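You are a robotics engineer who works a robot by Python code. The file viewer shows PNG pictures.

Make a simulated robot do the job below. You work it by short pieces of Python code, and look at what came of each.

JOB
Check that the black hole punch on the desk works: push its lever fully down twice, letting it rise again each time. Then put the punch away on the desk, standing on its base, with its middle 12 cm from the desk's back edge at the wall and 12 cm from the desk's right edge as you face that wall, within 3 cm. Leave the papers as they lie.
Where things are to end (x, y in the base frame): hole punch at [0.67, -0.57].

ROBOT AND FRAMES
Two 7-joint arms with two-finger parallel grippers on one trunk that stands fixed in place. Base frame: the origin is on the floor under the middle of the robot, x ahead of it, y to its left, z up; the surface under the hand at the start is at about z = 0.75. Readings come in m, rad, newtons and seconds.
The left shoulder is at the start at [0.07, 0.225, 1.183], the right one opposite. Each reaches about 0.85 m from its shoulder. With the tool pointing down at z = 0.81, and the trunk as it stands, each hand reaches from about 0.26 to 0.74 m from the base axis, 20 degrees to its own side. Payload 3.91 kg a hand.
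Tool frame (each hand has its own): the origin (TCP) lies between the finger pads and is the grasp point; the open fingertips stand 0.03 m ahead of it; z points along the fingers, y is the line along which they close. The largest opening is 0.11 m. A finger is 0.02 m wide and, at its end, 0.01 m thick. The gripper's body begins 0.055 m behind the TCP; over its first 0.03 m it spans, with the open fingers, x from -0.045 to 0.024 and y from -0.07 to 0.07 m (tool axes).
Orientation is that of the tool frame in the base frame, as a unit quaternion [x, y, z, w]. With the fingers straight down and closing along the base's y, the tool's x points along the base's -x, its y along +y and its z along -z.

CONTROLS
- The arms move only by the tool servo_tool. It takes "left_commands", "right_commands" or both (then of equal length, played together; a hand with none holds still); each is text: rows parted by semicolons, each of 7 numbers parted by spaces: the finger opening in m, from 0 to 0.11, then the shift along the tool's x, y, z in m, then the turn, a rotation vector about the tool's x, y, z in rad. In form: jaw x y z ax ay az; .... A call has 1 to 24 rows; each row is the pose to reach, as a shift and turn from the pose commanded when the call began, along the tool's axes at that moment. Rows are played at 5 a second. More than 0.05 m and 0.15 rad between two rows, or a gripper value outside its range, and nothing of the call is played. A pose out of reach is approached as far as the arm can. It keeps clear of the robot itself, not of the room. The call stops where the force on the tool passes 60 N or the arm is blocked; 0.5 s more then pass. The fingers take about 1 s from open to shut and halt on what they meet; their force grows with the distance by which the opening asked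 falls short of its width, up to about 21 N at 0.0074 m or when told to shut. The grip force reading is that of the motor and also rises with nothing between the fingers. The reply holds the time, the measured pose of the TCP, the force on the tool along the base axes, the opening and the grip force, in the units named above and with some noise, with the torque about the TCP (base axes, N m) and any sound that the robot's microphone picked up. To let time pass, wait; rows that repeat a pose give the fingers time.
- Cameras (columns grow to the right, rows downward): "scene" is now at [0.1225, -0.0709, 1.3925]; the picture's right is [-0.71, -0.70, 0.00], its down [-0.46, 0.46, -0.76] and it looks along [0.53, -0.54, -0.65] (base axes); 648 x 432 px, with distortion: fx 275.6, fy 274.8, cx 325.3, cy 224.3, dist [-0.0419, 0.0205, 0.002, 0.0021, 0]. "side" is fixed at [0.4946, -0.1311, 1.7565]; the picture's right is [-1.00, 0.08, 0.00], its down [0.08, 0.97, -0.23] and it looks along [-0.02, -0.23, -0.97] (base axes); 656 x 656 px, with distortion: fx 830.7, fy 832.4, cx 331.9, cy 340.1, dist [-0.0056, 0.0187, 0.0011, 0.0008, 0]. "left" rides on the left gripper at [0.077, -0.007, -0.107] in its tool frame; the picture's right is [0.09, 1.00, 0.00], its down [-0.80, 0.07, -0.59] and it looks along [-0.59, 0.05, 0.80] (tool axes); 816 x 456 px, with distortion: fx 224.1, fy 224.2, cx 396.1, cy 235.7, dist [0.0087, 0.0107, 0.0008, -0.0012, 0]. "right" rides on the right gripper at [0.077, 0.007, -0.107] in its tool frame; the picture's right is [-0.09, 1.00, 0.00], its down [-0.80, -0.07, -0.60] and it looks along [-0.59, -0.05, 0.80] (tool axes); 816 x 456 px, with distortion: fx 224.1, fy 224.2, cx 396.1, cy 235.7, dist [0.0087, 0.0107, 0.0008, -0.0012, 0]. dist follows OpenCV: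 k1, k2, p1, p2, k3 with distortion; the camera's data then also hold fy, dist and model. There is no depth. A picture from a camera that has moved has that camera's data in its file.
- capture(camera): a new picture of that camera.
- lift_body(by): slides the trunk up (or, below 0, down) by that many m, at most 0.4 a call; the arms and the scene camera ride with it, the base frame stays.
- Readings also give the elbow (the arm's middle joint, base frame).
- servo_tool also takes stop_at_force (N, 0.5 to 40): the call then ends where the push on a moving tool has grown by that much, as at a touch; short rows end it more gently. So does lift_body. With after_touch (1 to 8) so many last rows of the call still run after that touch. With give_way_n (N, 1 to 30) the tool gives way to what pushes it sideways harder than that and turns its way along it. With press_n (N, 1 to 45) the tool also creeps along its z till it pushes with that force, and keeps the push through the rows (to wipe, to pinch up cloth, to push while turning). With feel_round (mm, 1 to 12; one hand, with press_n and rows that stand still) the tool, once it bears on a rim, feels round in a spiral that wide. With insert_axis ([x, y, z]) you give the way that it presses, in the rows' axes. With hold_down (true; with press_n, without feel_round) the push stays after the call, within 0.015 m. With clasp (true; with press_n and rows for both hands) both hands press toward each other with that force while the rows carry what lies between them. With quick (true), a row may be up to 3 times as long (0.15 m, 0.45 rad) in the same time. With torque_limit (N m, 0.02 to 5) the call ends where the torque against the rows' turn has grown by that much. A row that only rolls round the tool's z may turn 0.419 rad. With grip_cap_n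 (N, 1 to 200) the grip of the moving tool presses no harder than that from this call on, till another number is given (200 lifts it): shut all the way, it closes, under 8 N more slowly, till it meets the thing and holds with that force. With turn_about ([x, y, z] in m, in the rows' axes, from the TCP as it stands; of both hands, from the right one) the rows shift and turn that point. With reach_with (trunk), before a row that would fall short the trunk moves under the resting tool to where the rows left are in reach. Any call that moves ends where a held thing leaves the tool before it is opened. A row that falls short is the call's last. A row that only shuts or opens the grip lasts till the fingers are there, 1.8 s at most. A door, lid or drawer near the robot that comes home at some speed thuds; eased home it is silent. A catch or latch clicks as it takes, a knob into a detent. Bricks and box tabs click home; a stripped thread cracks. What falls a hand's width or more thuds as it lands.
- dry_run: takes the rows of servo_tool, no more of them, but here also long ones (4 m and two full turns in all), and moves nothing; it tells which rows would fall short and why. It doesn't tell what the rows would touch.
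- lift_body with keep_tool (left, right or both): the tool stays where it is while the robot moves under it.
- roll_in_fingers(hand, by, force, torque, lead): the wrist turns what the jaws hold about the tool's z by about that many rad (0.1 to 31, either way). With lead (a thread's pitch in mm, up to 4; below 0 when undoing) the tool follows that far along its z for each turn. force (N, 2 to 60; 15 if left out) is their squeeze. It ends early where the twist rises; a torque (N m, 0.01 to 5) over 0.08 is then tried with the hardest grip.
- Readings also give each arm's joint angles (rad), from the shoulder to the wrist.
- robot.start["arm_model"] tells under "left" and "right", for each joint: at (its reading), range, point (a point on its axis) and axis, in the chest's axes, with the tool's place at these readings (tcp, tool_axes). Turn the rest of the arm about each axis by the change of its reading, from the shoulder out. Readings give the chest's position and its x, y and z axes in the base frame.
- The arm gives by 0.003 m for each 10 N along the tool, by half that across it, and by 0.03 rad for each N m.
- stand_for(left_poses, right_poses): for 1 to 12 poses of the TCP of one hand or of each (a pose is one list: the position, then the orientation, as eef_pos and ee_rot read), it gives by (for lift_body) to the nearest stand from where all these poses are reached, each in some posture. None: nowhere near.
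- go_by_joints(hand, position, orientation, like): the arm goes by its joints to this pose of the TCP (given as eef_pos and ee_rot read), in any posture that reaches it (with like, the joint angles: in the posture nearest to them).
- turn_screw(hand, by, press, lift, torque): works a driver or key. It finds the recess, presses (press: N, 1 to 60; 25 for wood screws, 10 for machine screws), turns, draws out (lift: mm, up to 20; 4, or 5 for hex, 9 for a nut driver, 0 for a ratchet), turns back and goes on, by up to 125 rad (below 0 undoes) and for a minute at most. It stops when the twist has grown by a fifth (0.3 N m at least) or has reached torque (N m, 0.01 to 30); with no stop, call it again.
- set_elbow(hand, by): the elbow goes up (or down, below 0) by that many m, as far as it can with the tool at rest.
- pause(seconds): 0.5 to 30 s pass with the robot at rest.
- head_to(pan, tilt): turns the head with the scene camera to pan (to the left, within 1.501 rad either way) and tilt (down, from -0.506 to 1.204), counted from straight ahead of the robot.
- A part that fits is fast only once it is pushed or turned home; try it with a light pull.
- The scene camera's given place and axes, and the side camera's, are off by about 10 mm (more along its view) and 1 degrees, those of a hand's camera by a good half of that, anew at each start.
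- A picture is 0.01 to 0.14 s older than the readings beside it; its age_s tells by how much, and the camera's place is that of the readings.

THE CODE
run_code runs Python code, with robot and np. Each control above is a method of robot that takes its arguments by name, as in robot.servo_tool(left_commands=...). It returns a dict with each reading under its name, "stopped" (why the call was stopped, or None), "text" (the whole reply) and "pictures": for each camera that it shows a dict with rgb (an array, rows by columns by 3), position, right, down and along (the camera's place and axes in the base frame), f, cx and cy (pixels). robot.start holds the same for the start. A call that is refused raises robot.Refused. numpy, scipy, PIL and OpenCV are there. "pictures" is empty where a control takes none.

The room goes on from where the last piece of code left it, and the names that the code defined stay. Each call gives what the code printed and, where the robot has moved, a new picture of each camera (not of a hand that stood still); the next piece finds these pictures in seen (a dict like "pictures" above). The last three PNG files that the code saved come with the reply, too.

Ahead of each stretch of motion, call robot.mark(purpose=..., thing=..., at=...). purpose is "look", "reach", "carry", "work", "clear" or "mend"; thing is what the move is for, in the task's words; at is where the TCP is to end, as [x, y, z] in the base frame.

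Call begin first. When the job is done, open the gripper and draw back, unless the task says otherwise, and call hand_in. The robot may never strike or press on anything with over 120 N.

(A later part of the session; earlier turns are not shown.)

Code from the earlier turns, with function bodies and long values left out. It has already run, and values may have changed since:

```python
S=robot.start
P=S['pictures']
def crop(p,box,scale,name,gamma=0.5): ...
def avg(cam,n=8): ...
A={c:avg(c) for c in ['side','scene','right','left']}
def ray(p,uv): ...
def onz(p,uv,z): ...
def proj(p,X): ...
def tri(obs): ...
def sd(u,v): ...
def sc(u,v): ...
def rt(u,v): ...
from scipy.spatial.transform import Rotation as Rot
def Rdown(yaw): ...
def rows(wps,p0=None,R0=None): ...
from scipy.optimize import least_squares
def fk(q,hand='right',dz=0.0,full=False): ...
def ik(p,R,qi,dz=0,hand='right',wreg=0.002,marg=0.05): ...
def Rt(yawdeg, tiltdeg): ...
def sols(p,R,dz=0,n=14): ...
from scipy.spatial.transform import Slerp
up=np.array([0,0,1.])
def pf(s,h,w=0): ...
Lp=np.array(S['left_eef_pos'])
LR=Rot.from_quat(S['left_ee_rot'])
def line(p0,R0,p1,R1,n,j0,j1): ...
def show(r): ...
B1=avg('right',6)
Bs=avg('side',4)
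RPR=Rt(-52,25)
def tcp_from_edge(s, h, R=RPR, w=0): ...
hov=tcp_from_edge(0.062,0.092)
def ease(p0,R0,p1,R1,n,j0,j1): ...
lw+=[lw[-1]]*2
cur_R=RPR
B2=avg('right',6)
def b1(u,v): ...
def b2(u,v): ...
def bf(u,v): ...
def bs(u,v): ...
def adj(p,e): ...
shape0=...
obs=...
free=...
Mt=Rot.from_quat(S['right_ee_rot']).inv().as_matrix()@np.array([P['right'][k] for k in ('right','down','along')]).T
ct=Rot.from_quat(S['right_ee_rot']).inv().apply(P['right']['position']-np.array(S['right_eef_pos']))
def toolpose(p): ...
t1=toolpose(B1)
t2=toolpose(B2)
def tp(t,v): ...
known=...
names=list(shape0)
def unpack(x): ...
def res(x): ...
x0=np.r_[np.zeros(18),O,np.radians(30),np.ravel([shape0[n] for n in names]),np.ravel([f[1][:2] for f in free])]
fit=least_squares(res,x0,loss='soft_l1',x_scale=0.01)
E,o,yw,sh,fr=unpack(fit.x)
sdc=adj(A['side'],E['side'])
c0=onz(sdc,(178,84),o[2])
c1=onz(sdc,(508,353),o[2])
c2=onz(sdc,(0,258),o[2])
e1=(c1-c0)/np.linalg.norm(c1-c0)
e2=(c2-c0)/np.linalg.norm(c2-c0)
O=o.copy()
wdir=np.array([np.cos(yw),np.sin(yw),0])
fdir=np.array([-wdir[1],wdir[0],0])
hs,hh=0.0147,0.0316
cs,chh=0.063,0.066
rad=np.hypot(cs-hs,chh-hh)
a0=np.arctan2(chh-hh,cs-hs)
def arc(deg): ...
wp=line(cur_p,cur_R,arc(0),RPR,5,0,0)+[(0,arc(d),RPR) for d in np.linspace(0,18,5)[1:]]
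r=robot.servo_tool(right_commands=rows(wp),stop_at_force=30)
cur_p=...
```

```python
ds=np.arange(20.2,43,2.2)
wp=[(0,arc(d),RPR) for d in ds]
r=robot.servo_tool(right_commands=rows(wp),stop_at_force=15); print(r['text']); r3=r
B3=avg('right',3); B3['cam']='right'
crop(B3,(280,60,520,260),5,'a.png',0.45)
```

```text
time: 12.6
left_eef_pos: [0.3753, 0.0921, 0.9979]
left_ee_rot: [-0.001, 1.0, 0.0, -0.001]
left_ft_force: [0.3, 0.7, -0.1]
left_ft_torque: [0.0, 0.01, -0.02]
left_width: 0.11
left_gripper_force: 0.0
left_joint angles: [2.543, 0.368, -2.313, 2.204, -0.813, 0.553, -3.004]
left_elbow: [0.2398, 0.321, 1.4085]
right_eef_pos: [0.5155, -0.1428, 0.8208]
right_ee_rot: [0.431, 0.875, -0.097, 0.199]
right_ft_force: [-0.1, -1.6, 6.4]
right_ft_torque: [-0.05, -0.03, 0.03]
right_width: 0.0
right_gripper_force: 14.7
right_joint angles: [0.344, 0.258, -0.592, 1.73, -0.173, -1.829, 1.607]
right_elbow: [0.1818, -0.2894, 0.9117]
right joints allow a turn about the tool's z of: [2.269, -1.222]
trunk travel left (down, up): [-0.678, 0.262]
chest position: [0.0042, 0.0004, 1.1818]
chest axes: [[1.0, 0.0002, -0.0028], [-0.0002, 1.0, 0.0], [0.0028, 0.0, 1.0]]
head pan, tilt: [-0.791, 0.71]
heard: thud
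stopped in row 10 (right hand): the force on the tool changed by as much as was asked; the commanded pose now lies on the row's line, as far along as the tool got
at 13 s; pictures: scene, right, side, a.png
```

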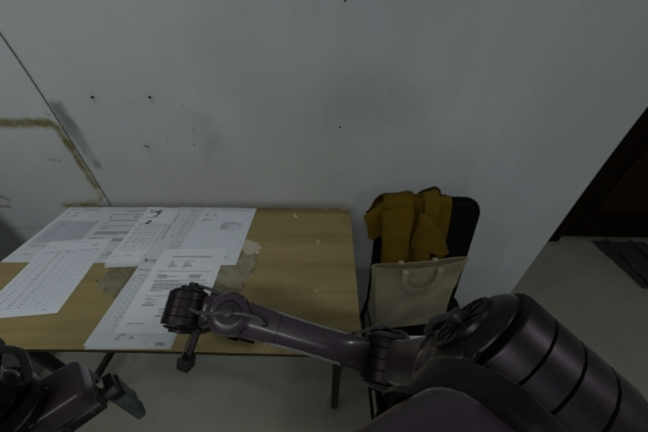

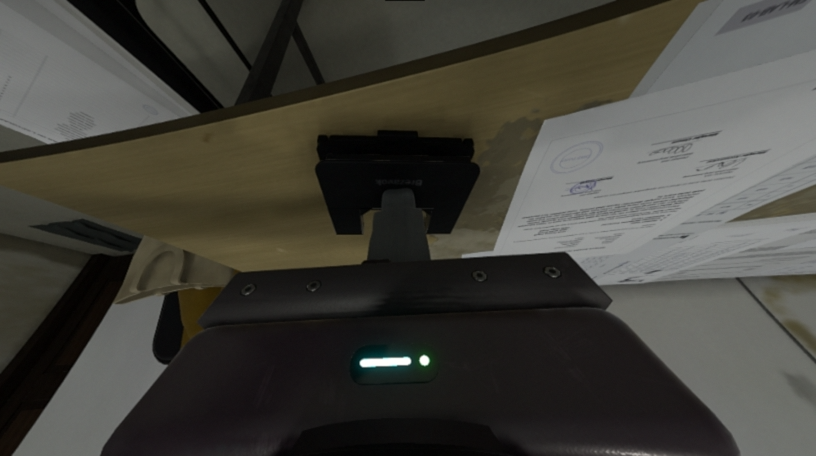

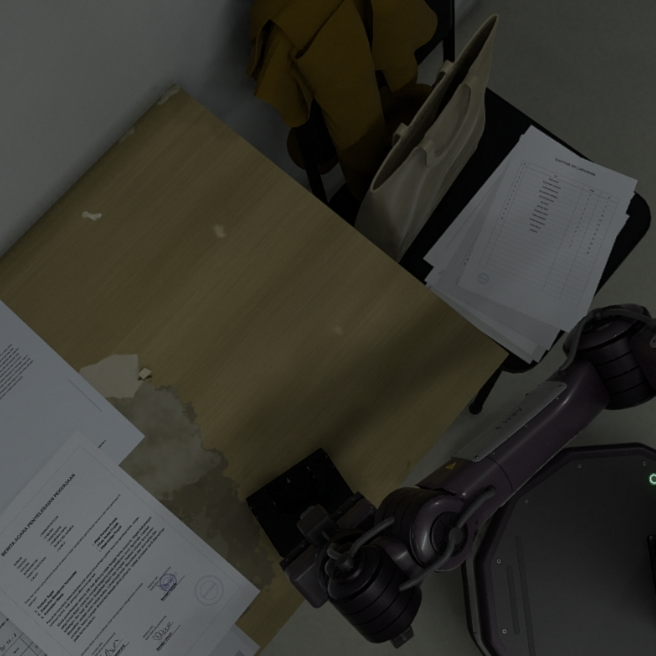

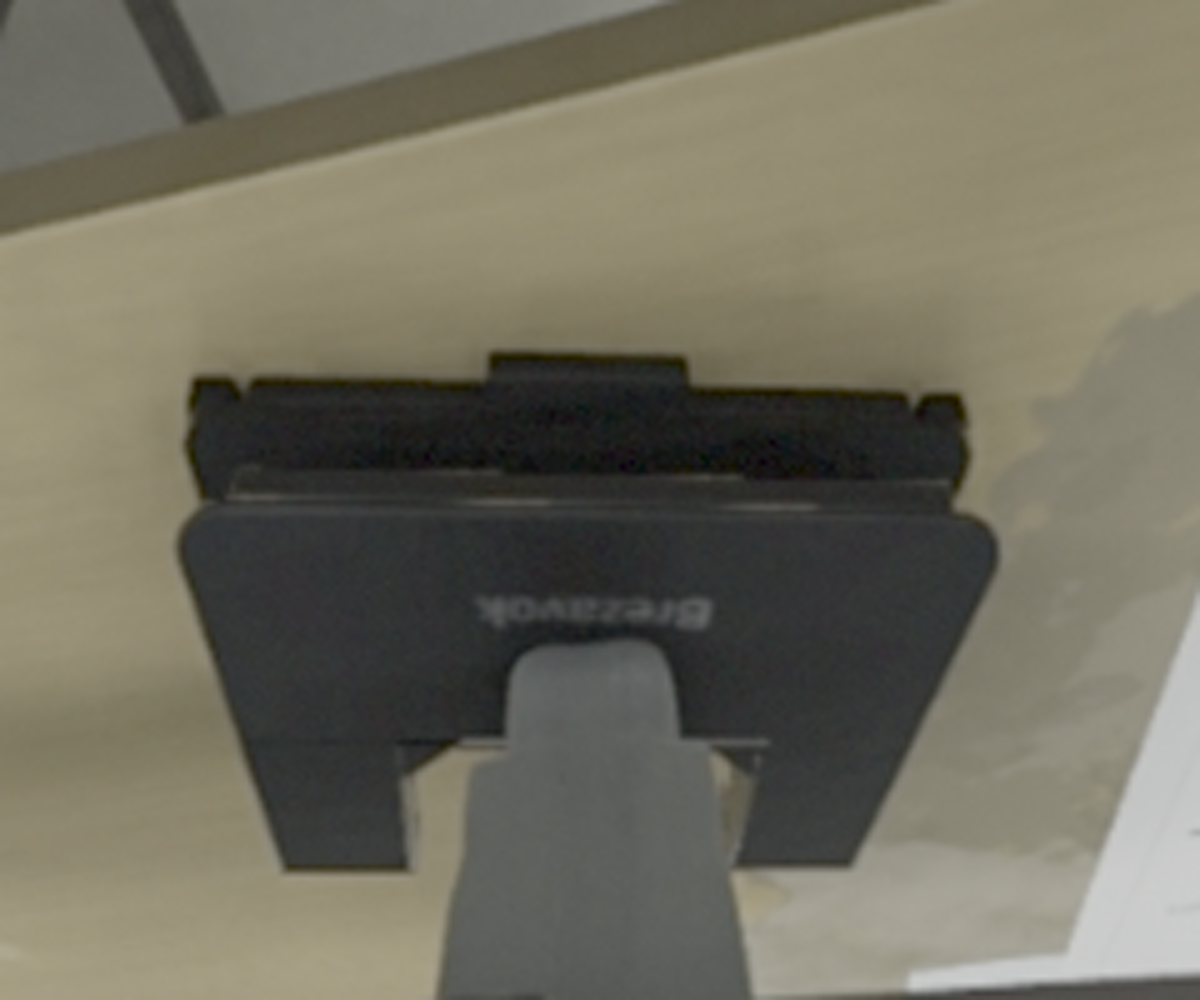

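```python
def lever_fit(p,ob,fixang=None):
    pc=adj(p,E['right'])
    def f(x):
        ang=x[0] if fixang is None else fixang
        out=[]; y2=yw+x[3]; wd=np.array([np.cos(y2),np.sin(y2),0]); fd=np.array([-wd[1],wd[0],0])
        for n,sg,uv in ob:
            s,h,w=sh[n]
            if n in('logo','lb','lbi','lf','cut'):
                c,sn=np.cos(-ang),np.sin(-ang); s,h=hs+c*(s-hs)-sn*(h-hh),hh+sn*(s-hs)+c*(h-hh)
            out+=list(proj(pc,pf(0.04+x[1],0,x[2])+(s-0.04)*fd+h*up+sg*w*wd)[0]-uv)
        return out+[x[0]*1e-3]
    z=least_squares(f,[0.3,0,0,0],x_scale=[1,.05,.05,1]); return np.degrees(z.x[0]).round(1),z.x[1:3].round(4),np.degrees(z.x[3]).round(1),np.sqrt(np.mean(z.fun**2)).round(2)
g=lambda u,v:np.array((280+(u+.5)/5-.5,60+(v+.5)/5-.5))
print(lever_fit(B3,[('logo',0,g(594,612)),('lb',-1,g(284,870)),('lb',1,g(854,867)),('cut',-1,g(243,744)),('cut',1,g(912,745)),('bf',-1,g(192,378)),('bf',1,g(962,395)),('tab',-1,g(489,352)),('tab',1,g(688,358))]))
cur_p=np.array(r3['right_eef_pos'])-[0.0008,-0.0014,0.0022]
top=arc(0)+[0,0,0.008]
wp=[(0,arc(d),RPR) for d in (21,13,6,0)]+[(0,top,RPR)]
robot.mark(purpose='work',thing='hole punch lever',at=top.tolist())
r=robot.servo_tool(right_commands=rows(wp)); print(r['text'][r['text'].find('right_eef'):]); print(top); cur_p=top.copy()
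B4=avg('right',3); crop(B4,(280,30,520,230),5,'a.png',0.45)
```

```text
(np.float64(30.0), array([0.0018, 0.0015]), np.float64(-0.0), np.float64(0.66))
right_eef_pos: [0.5201, -0.1531, 0.852]
right_ee_rot: [0.427, 0.878, -0.095, 0.194]
right_ft_force: [0.7, -0.1, 0.2]
right_ft_torque: [-0.02, 0.06, 0.04]
right_width: 0.0
right_gripper_force: 15.1
right_joint angles: [0.353, 0.236, -0.52, 1.782, -0.178, -1.895, 1.529]
right_elbow: [0.1862, -0.2851, 0.9115]
right joints allow a turn about the tool's z of: [2.094, -1.047]
trunk travel left (down, up): [-0.678, 0.262]
chest position: [0.0037, -0.0002, 1.1824]
chest axes: [[1.0, -0.0001, -0.0036], [0.0001, 1.0, -0.0001], [0.0036, 0.0001, 1.0]]
head pan, tilt: [-0.791, 0.71]
[ 0.5204315  -0.15204295  0.85253534]
at 14 s; pictures: scene, right, side, a.png
```

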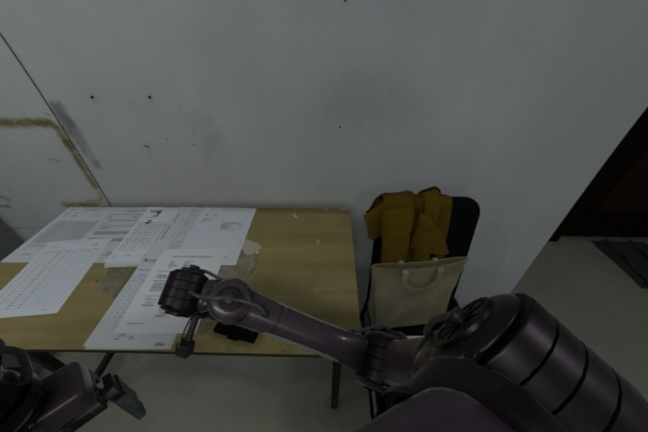

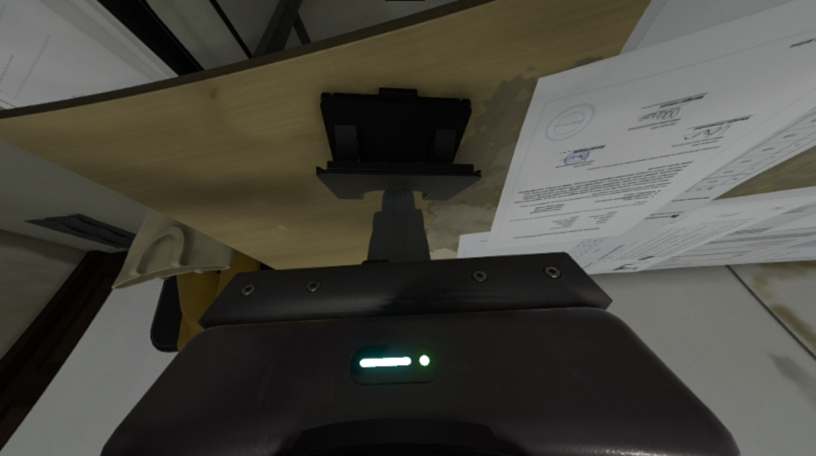

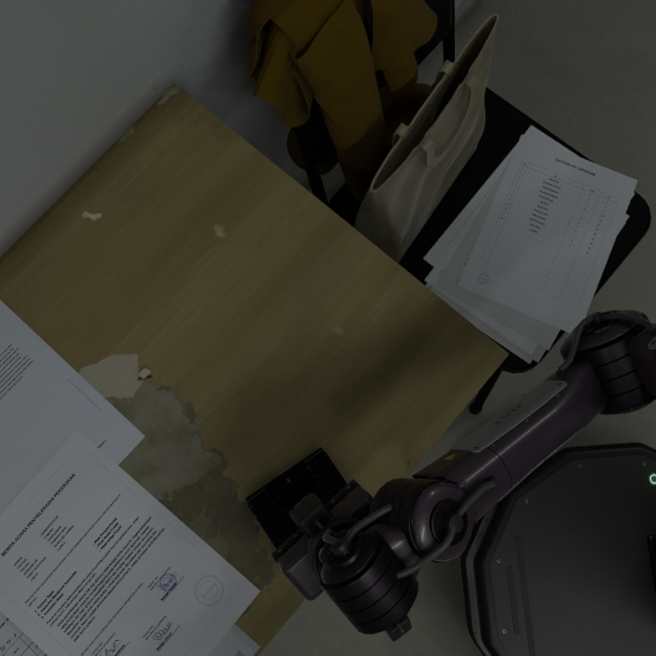

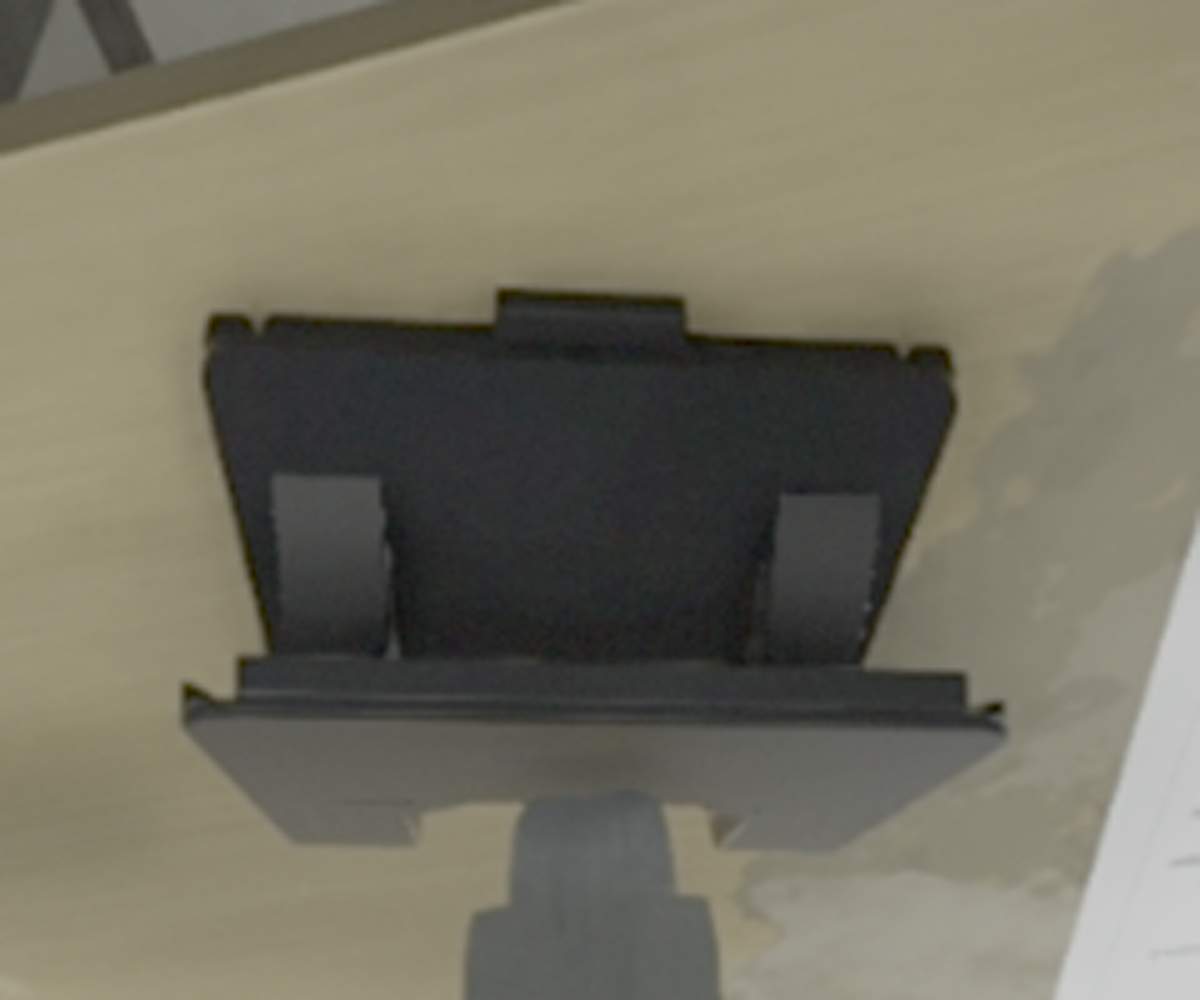

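```python
g4=lambda u,v:np.array((280+(u+.5)/5-.5,30+(v+.5)/5-.5))
print(lever_fit(B4,[('lb',-1,g4(295,843)),('lb',1,g4(838,852)),('lf',-1,g4(185,722)),('lf',1,g4(1005,735)),('bf',-1,g4(209,314)),('bf',1,g4(949,348)),('tab',-1,g4(498,289)),('tab',1,g4(684,298))]))
wp=[(0,arc(d),RPR) for d in (0,7,14,20,25,29,32,35,37,38)]
robot.mark(purpose='work',thing='hole punch lever',at=arc(30).tolist())
r=robot.servo_tool(right_commands=rows(wp)); print(r['text'][r['text'].find('right_eef'):]); print(arc(38)); r5=r
if r['stopped'] is None: cur_p=arc(38)
B5=avg('right',3); crop(B5,(280,60,520,260),5,'a.png',0.45)
```

```text
(np.float64(-0.6), array([0.0003, 0.0003]), np.float64(0.0), np.float64(0.63))
right_eef_pos: [0.5146, -0.1423, 0.8196]
right_ee_rot: [0.428, 0.876, -0.094, 0.199]
right_ft_force: [-1.5, -4.1, 25.4]
right_ft_torque: [-0.21, 0.0, -0.03]
right_width: 0.0
right_gripper_force: 14.7
right_joint angles: [0.344, 0.264, -0.597, 1.724, -0.159, -1.815, 1.595]
right_elbow: [0.1841, -0.2906, 0.9125]
right joints allow a turn about the tool's z of: [2.443, -1.222]
trunk travel left (down, up): [-0.678, 0.262]
chest position: [-0.0001, 0.0001, 1.1827]
chest axes: [[1.0, -0.0003, -0.0005], [0.0003, 1.0, 0.0], [0.0005, 0.0, 1.0]]
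head pan, tilt: [-0.791, 0.71]
heard: thud
[ 0.51492955 -0.14258752  0.80750646]
at 16 s; pictures: scene, right, side, a.png
```

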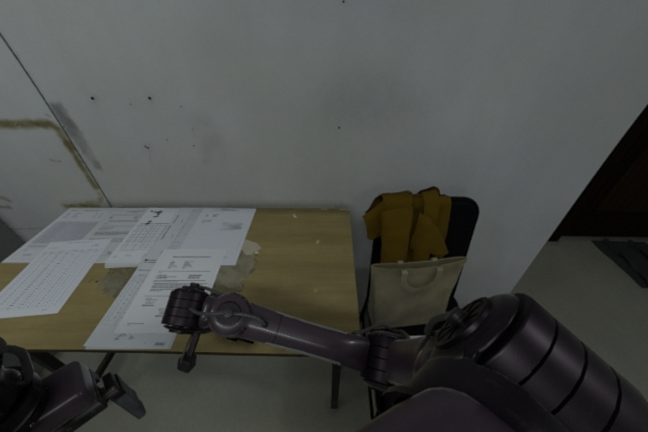

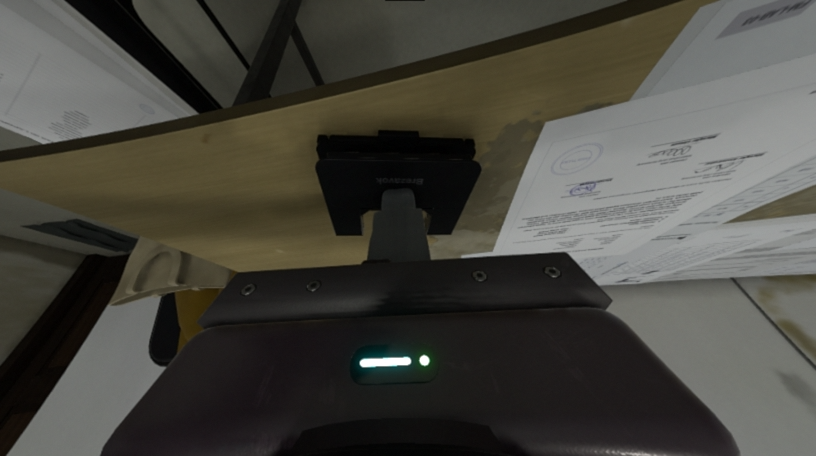

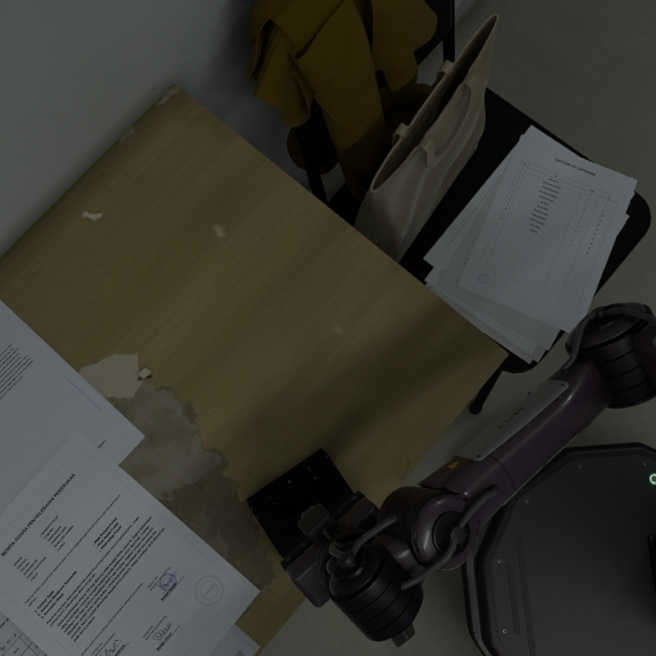

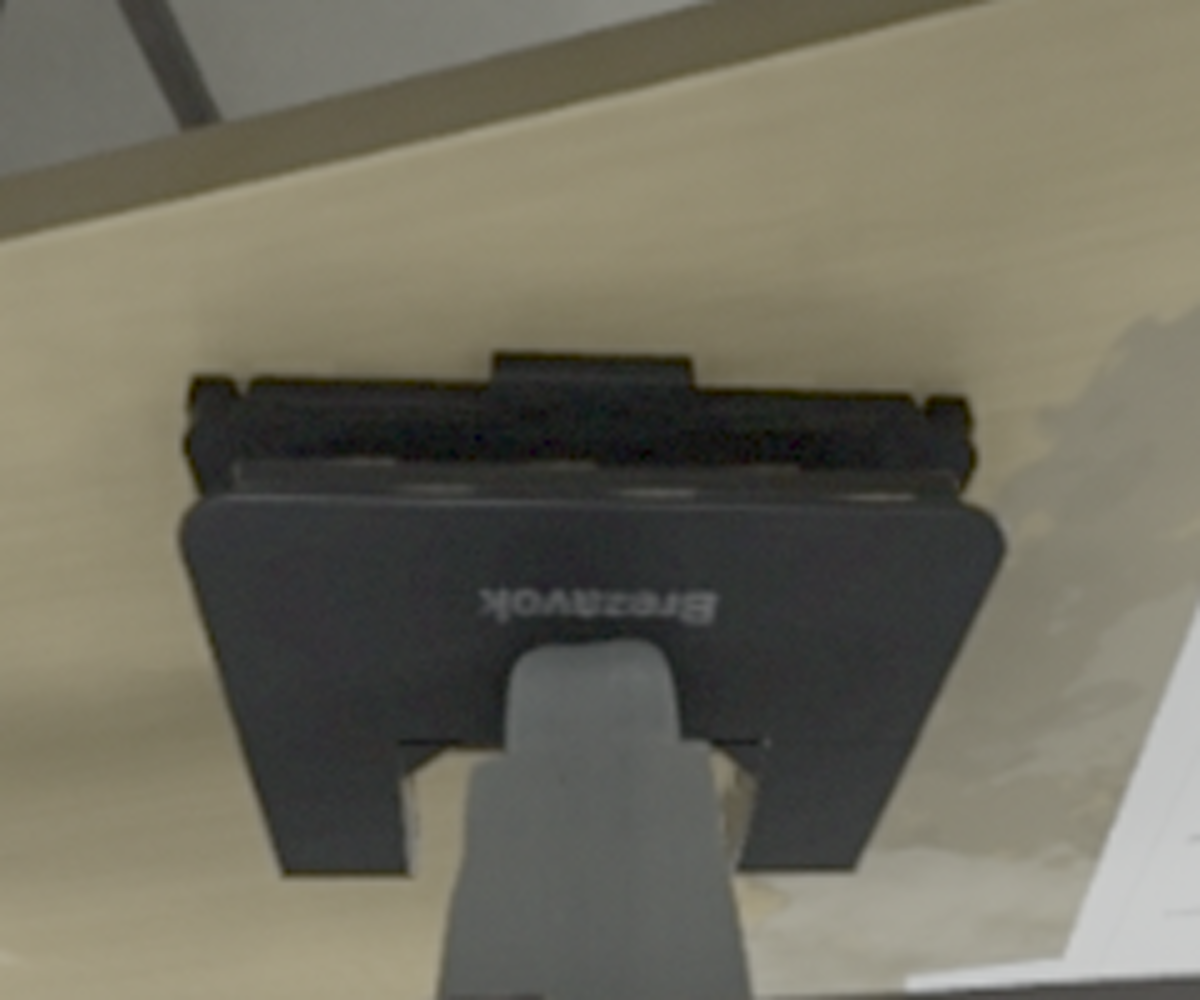

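```python
O=O+0.001*fdir+0.0005*wdir
RG_=Rt(np.degrees(yw)-90,35)
pre=pf(0.058,0.101)
wp=[(0,arc(d),RPR) for d in (31,22,13,5)]+[(0,arc(0)+[0,0,0.004],RPR)]
mid=line(arc(0)+[0,0,0.012],RPR,pre,RG_,5,0,0)
wp+=[(j,p,R) for j,(_,p,R) in zip([0.02,0.06,0.11,0.11,0.11],mid)]
robot.mark(purpose='work',thing='hole punch lever',at=wp[4][1].tolist())
robot.mark(purpose='reach',thing='hole punch',at=pf(0.046,0.055).tolist())
r=robot.servo_tool(right_commands=rows(wp)); print(r['text'][r['text'].find('right_eef'):]); print(pre,RG_.as_quat()); r6=r
cur_p=pre.copy(); cur_R=RG_
B6=avg('right',5); crop(B6,(280,20,520,220),5,'a.png',0.45)
```

```text
right_eef_pos: [0.5253, -0.1583, 0.8483]
right_ee_rot: [0.475, 0.827, -0.151, 0.26]
right_ft_force: [0.1, -0.2, -0.7]
right_ft_torque: [-0.03, 0.01, 0.0]
right_width: 0.1099
right_gripper_force: 0.1
right_joint angles: [0.482, 0.342, -0.749, 1.717, -0.136, -1.934, 1.772]
right_elbow: [0.2141, -0.3132, 0.9359]
right joints allow a turn about the tool's z of: [1.745, -1.222]
trunk travel left (down, up): [-0.678, 0.262]
chest position: [0.0044, 0.0001, 1.1815]
chest axes: [[1.0, 0.0, -0.0037], [0.0, 1.0, 0.0001], [0.0037, -0.0001, 1.0]]
head pan, tilt: [-0.791, 0.71]
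[ 0.52621726 -0.15952616  0.84896516] [ 0.47545678  0.82675079 -0.14991095  0.26067352]
at 19 s; pictures: scene, right, side, a.png
```

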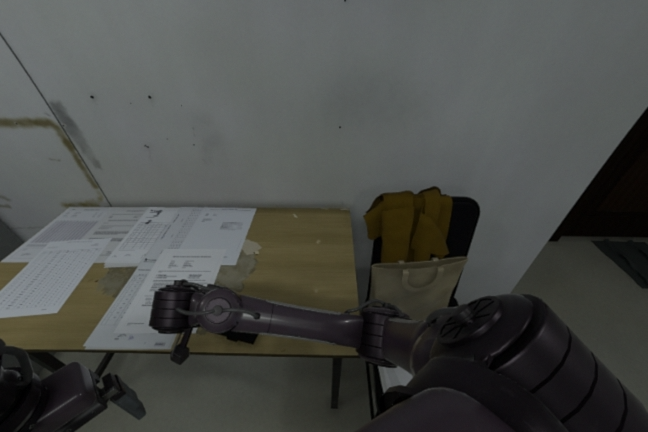

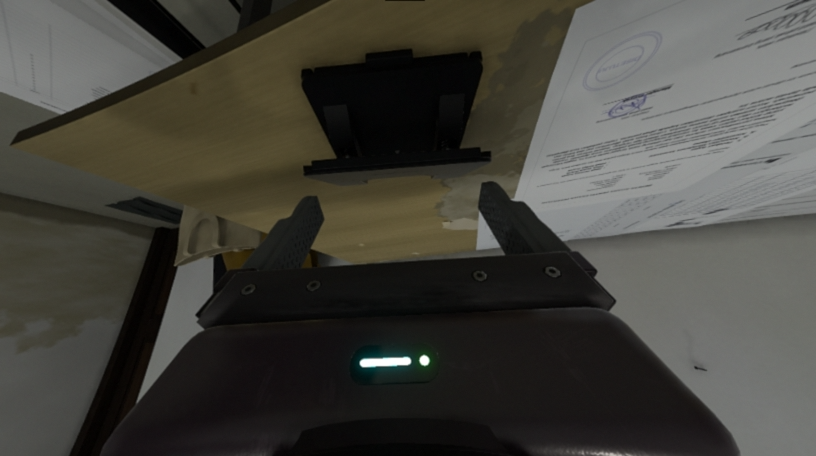

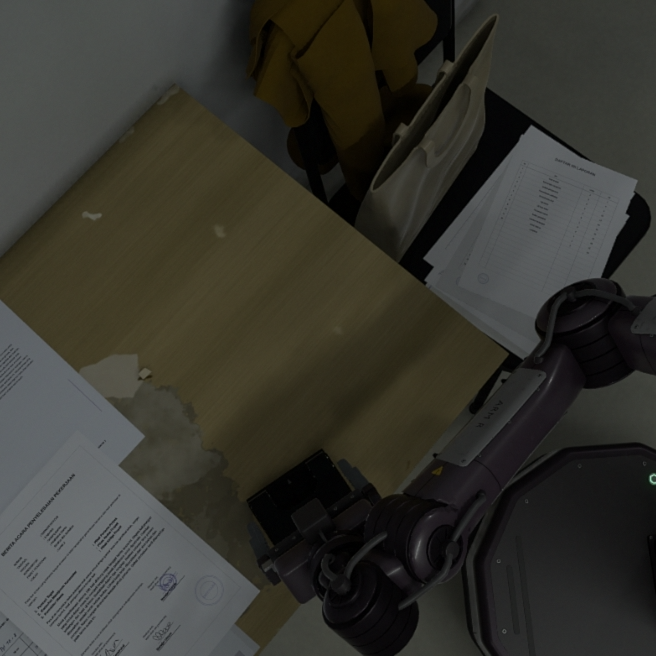

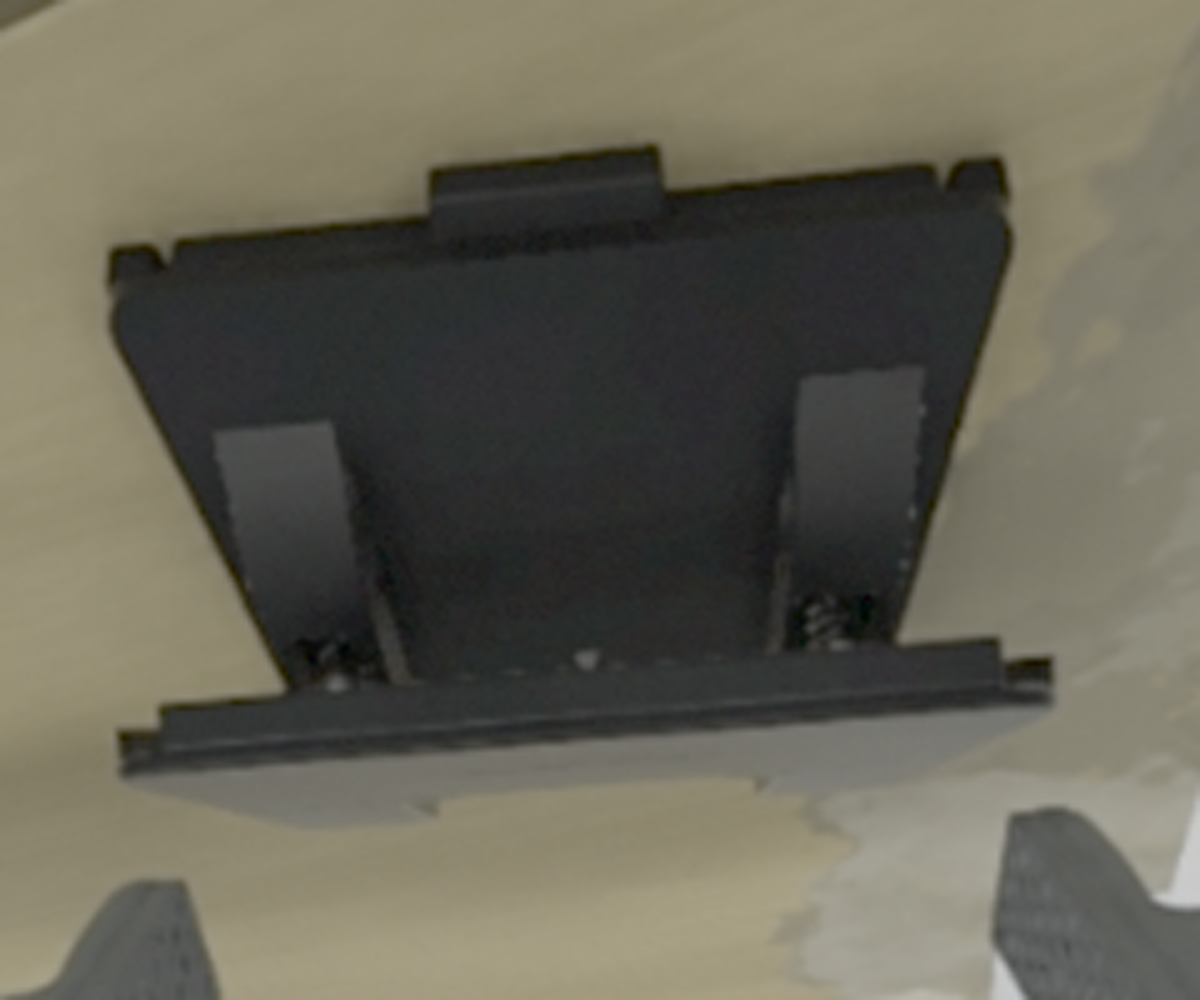

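```python
g6=lambda u,v:np.array((280+(u+.5)/5-.5,20+(v+.5)/5-.5))
ft=lever_fit(B6,[('lb',-1,g6(305,830)),('lb',1,g6(885,785)),('lf',-1,g6(121,775)),('lf',1,g6(1054,700)),('bf',-1,g6(111,248)),('bf',1,g6(1002,156)),('tab',-1,g6(431,170)),('tab',1,g6(657,146))]); print(ft)
assert abs(ft[1][1])<0.003 and abs(ft[2])<2
O=O+ft[1][0]*fdir+ft[1][1]*wdir
grasp=pf(0.045,0.052)
wp=ease(cur_p,cur_R,grasp,RG_,6,0.11,0.11)
robot.mark(purpose='reach',thing='hole punch',at=grasp.tolist())
r=robot.servo_tool(right_commands=rows(wp)); show(r); cur_p=grasp.copy()
if r['stopped'] is None and np.linalg.norm(r['right_ft_force'])<2.2:
    r=robot.servo_tool(right_commands='0 0 0 0 0 0 0'); show(r)
r7=r; print(grasp)
B7=avg('right',5); crop(B7,(240,60,560,280),4,'a.png',0.45)
```

```text
(np.float64(-0.3), array([ 0.0009, -0.0004]), np.float64(-0.2), np.float64(1.0))
{'stopped': None, 'time': 21.5, 'right_eef_pos': [0.5317, -0.1703, 0.7986], 'right_ee_rot': [0.475, 0.827, -0.151, 0.26], 'right_ft_force': [-0.2, -0.4, -0.6], 'right_ft_torque': [0.01, -0.01, -0.02], 'right_width': 0.1099, 'right_gripper_force': 0.1, 'right_joint angles': [0.466, 0.372, -0.796, 1.62, -0.119, -1.805, 1.81], 'right_elbow': [0.2109, -0.3171, 0.9355], 'left_eef_pos': [0.3741, 0.0925, 0.998], 'chest position': [0.0044, 0.0, 1.1815]}
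{'stopped': None, 'time': 22.8, 'right_eef_pos': [0.5327, -0.1695, 0.7991], 'right_ee_rot': [0.475, 0.828, -0.153, 0.257], 'right_ft_force': [0.6, 0.0, 0.3], 'right_ft_torque': [0.06, 0.15, -0.02], 'right_width': 0.1085, 'right_gripper_force': 21.2, 'right_joint angles': [0.466, 0.368, -0.792, 1.616, -0.119, -1.808, 1.805], 'right_elbow': [0.2078, -0.3191, 0.936], 'left_eef_pos': [0.3741, 0.0927, 0.9979], 'chest position': [0.0045, 0.0002, 1.1815]}
[ 0.53195705 -0.17018566  0.79996516]
at 23 s; pictures: scene, right, side, a.png
```

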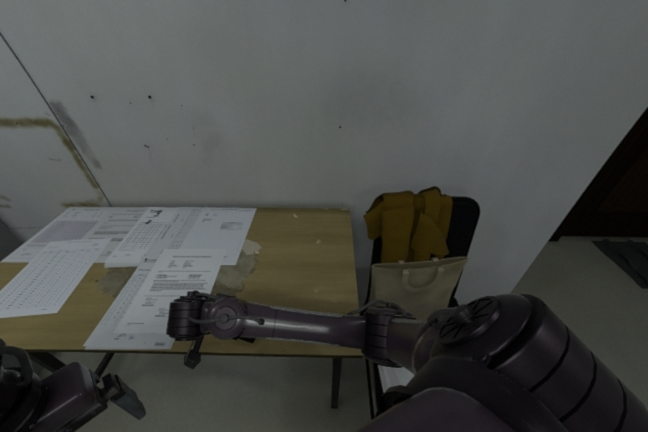

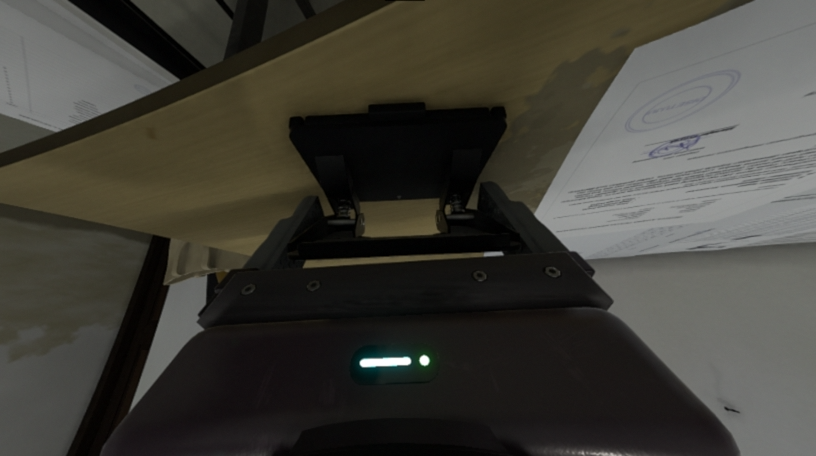

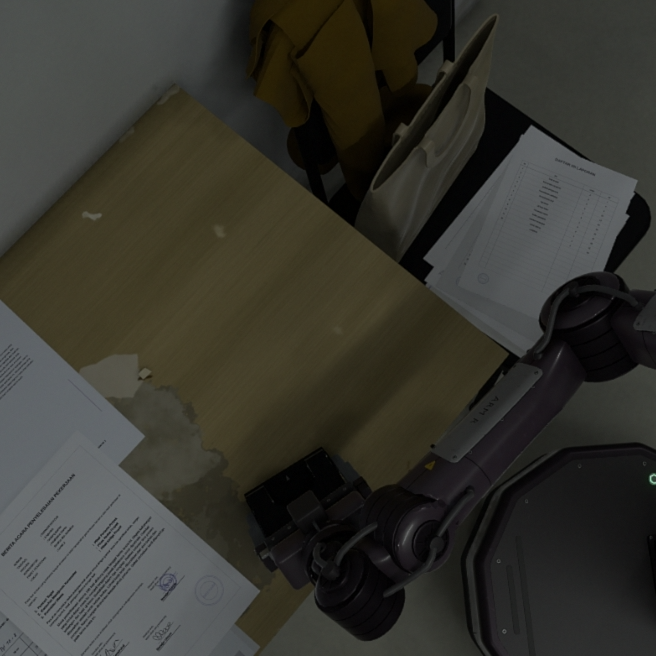

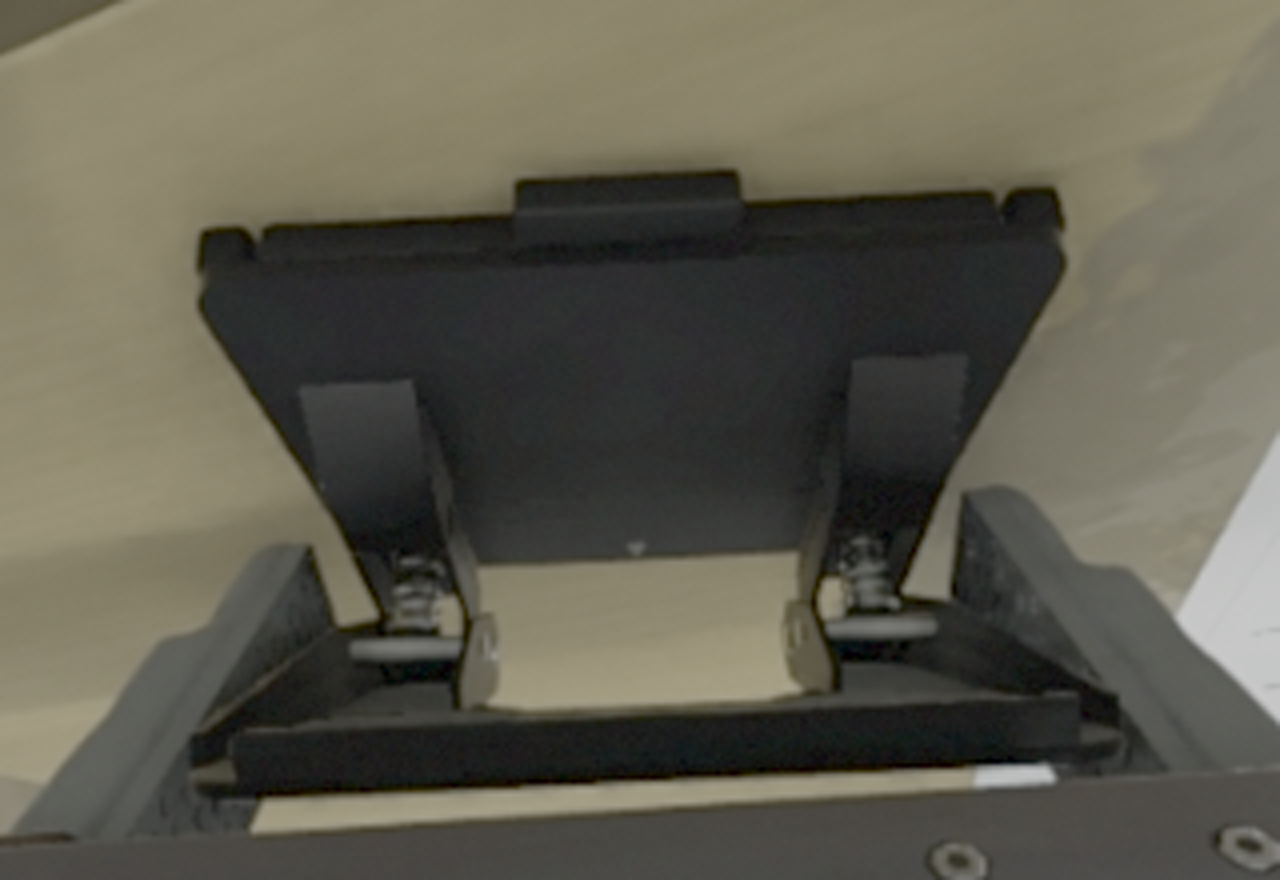

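```python
def pose_fit(p,ob):
    pc=adj(p,E['right']); Bm=np.array([wdir,fdir,up]).T
    def X(x,v): return pf(0.04,0)+Bm@(x[:3]+Rot.from_rotvec(x[3:]).apply(np.array(v)-[0,0.04,0]))
    def f(x):
        out=[]
        for n,sg,uv in ob:
            s,h,w=sh[n]; out+=list(proj(pc,X(x,[sg*w,s,h]))[0]-uv)
        return out
    z=least_squares(f,np.zeros(6),x_scale=[.05]*3+[1]*3)
    print('shift w,f,up',z.x[:3].round(4),'turn',np.degrees(z.x[3:]).round(1),np.sqrt(np.mean(z.fun**2)).round(2))
    t,R=toolpose(p)
    for n in ('pin','piv','cut','lf'):
        print(n,[R.inv().apply(X(z.x,[sg*sh[n][2],sh[n][0],sh[n][1]])-t).round(4) for sg in(-1,1)])
    return z.x
pose_fit(B6,[('lb',-1,g6(305,830)),('lb',1,g6(885,785)),('lf',-1,g6(121,775)),('lf',1,g6(1054,700)),('bf',-1,g6(111,248)),('bf',1,g6(1002,156)),('tab',-1,g6(431,170)),('tab',1,g6(657,146)),('mark',0,g6(587,659))])
g7=lambda u,v:np.array((240+(u+.5)/4-.5,60+(v+.5)/4-.5))
pose_fit(B7,[('lf',-1,g7(192,795)),('lf',1,g7(1124,757)),('bf',-1,g7(200,229)),('bf',1,g7(1058,187)),('tab',-1,g7(516,181)),('tab',1,g7(738,170)),('mark',0,g7(636,548))])
B7=avg('right',12)
crop(B7,(265,175,365,275),9,'a.png',0.35); crop(B7,(440,165,540,265),9,'b.png',0.35)
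Bs7=avg('side',8); crop(Bs7,(230,430,380,580),6,'c.png',0.4)
```

```text
shift w,f,up [-0.0003  0.0008  0.0016] turn [-0.3  0.5 -0.5] 0.55
pin [array([ 0.0114, -0.052 ,  0.0677]), array([0.0107, 0.0519, 0.0693])]
piv [array([ 0.0037, -0.0525,  0.0781]), array([0.0029, 0.052 , 0.0796])]
cut [array([ 0.0128, -0.05  ,  0.0435]), array([0.012 , 0.0506, 0.045 ])]
lf [array([ 0.0327, -0.0485,  0.0072]), array([0.032 , 0.0504, 0.0086])]
shift w,f,up [-0.     -0.0049  0.0018] turn [-0.4  0.  -2.8] 1.03
pin [array([-0.008 , -0.0515,  0.0223]), array([-0.0128,  0.0522,  0.0251])]
piv [array([-0.0158, -0.0525,  0.0326]), array([-0.0206,  0.0519,  0.0354])]
cut [array([-0.0067, -0.0491, -0.0018]), array([-0.0113,  0.0513,  0.0009])]
lf [array([ 0.0133, -0.0464, -0.0381]), array([ 0.0088,  0.0524, -0.0354])]
at 23 s; pictures: a.png, b.png, c.png
```

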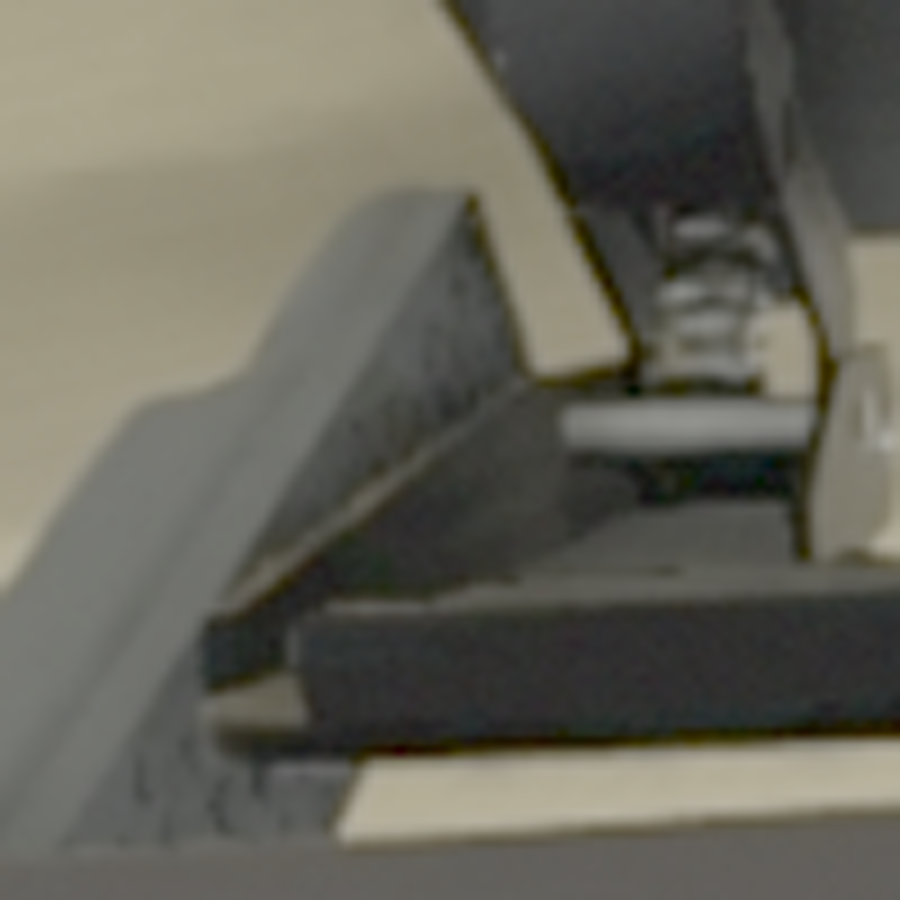

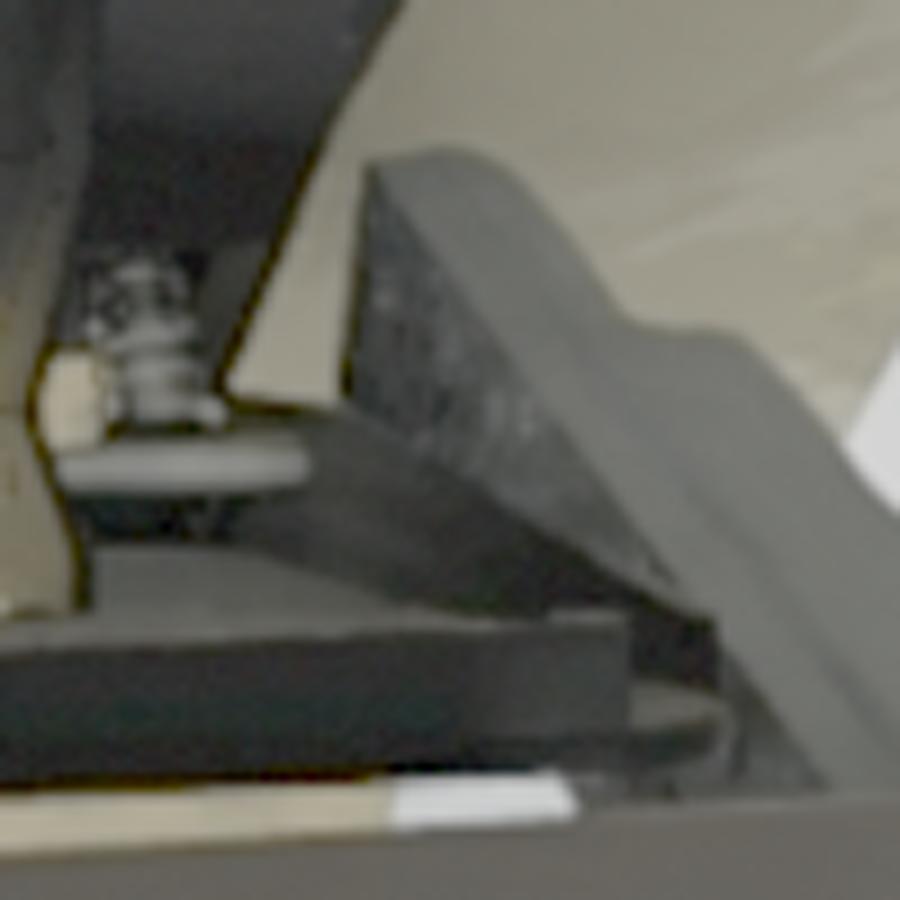

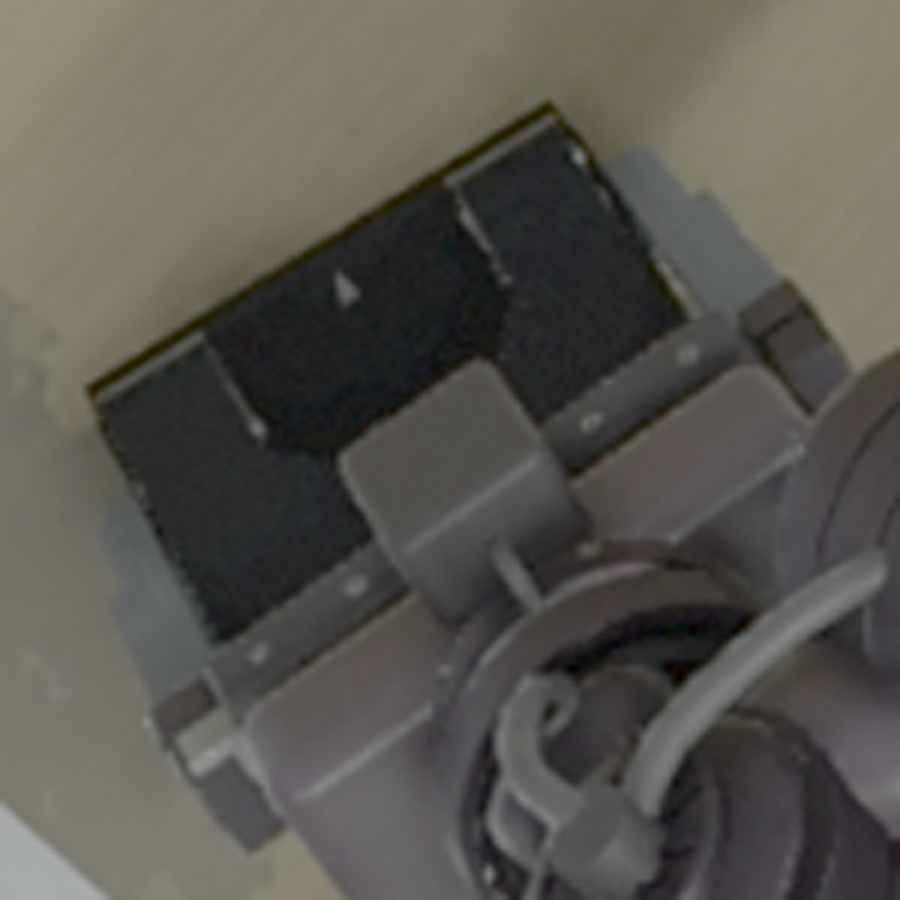

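```python
grasp2=grasp+0.008*fdir+0.0005*wdir
RG2=Rt(np.degrees(yw)-90-2.3,35)
robot.mark(purpose='mend',thing='hole punch',at=grasp2.tolist())
wp=[(0.11,cur_p,cur_R)]+line(cur_p,cur_R,grasp2,RG2,2,0.11,0.11)
r=robot.servo_tool(right_commands=rows(wp)); show(r); cur_p=grasp2.copy(); cur_R=RG2
r=robot.servo_tool(right_commands='0 0 0 0 0 0 0'); show(r); r8=r
B8=avg('right',5); crop(B8,(240,60,560,280),4,'a.png',0.45)
Bs8=avg('side',5); crop(Bs8,(230,430,380,580),6,'c.png',0.4)
```

```text
{'stopped': None, 'time': 23.8, 'right_eef_pos': [0.5283, -0.164, 0.7991], 'right_ee_rot': [0.491, 0.818, -0.155, 0.256], 'right_ft_force': [-1.1, -0.1, -0.3], 'right_ft_torque': [0.0, 0.03, -0.02], 'right_width': 0.1098, 'right_gripper_force': 0.0, 'right_joint angles': [0.476, 0.353, -0.813, 1.606, -0.098, -1.834, 1.84], 'right_elbow': [0.2152, -0.3143, 0.9328], 'left_eef_pos': [0.3741, 0.0928, 0.9979], 'chest position': [0.0045, 0.0003, 1.1815]}
{'stopped': None, 'time': 25.0, 'right_eef_pos': [0.5287, -0.1637, 0.7994], 'right_ee_rot': [0.491, 0.818, -0.155, 0.256], 'right_ft_force': [0.7, -0.6, 0.1], 'right_ft_torque': [-0.04, 0.01, 0.07], 'right_width': 0.1043, 'right_gripper_force': 20.6, 'right_joint angles': [0.478, 0.349, -0.812, 1.604, -0.098, -1.834, 1.836], 'right_elbow': [0.2118, -0.3162, 0.9315], 'left_eef_pos': [0.3742, 0.0925, 0.9979], 'chest position': [0.0047, 0.0001, 1.1815]}
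at 25 s; pictures: scene, right, side, a.png, c.png
```

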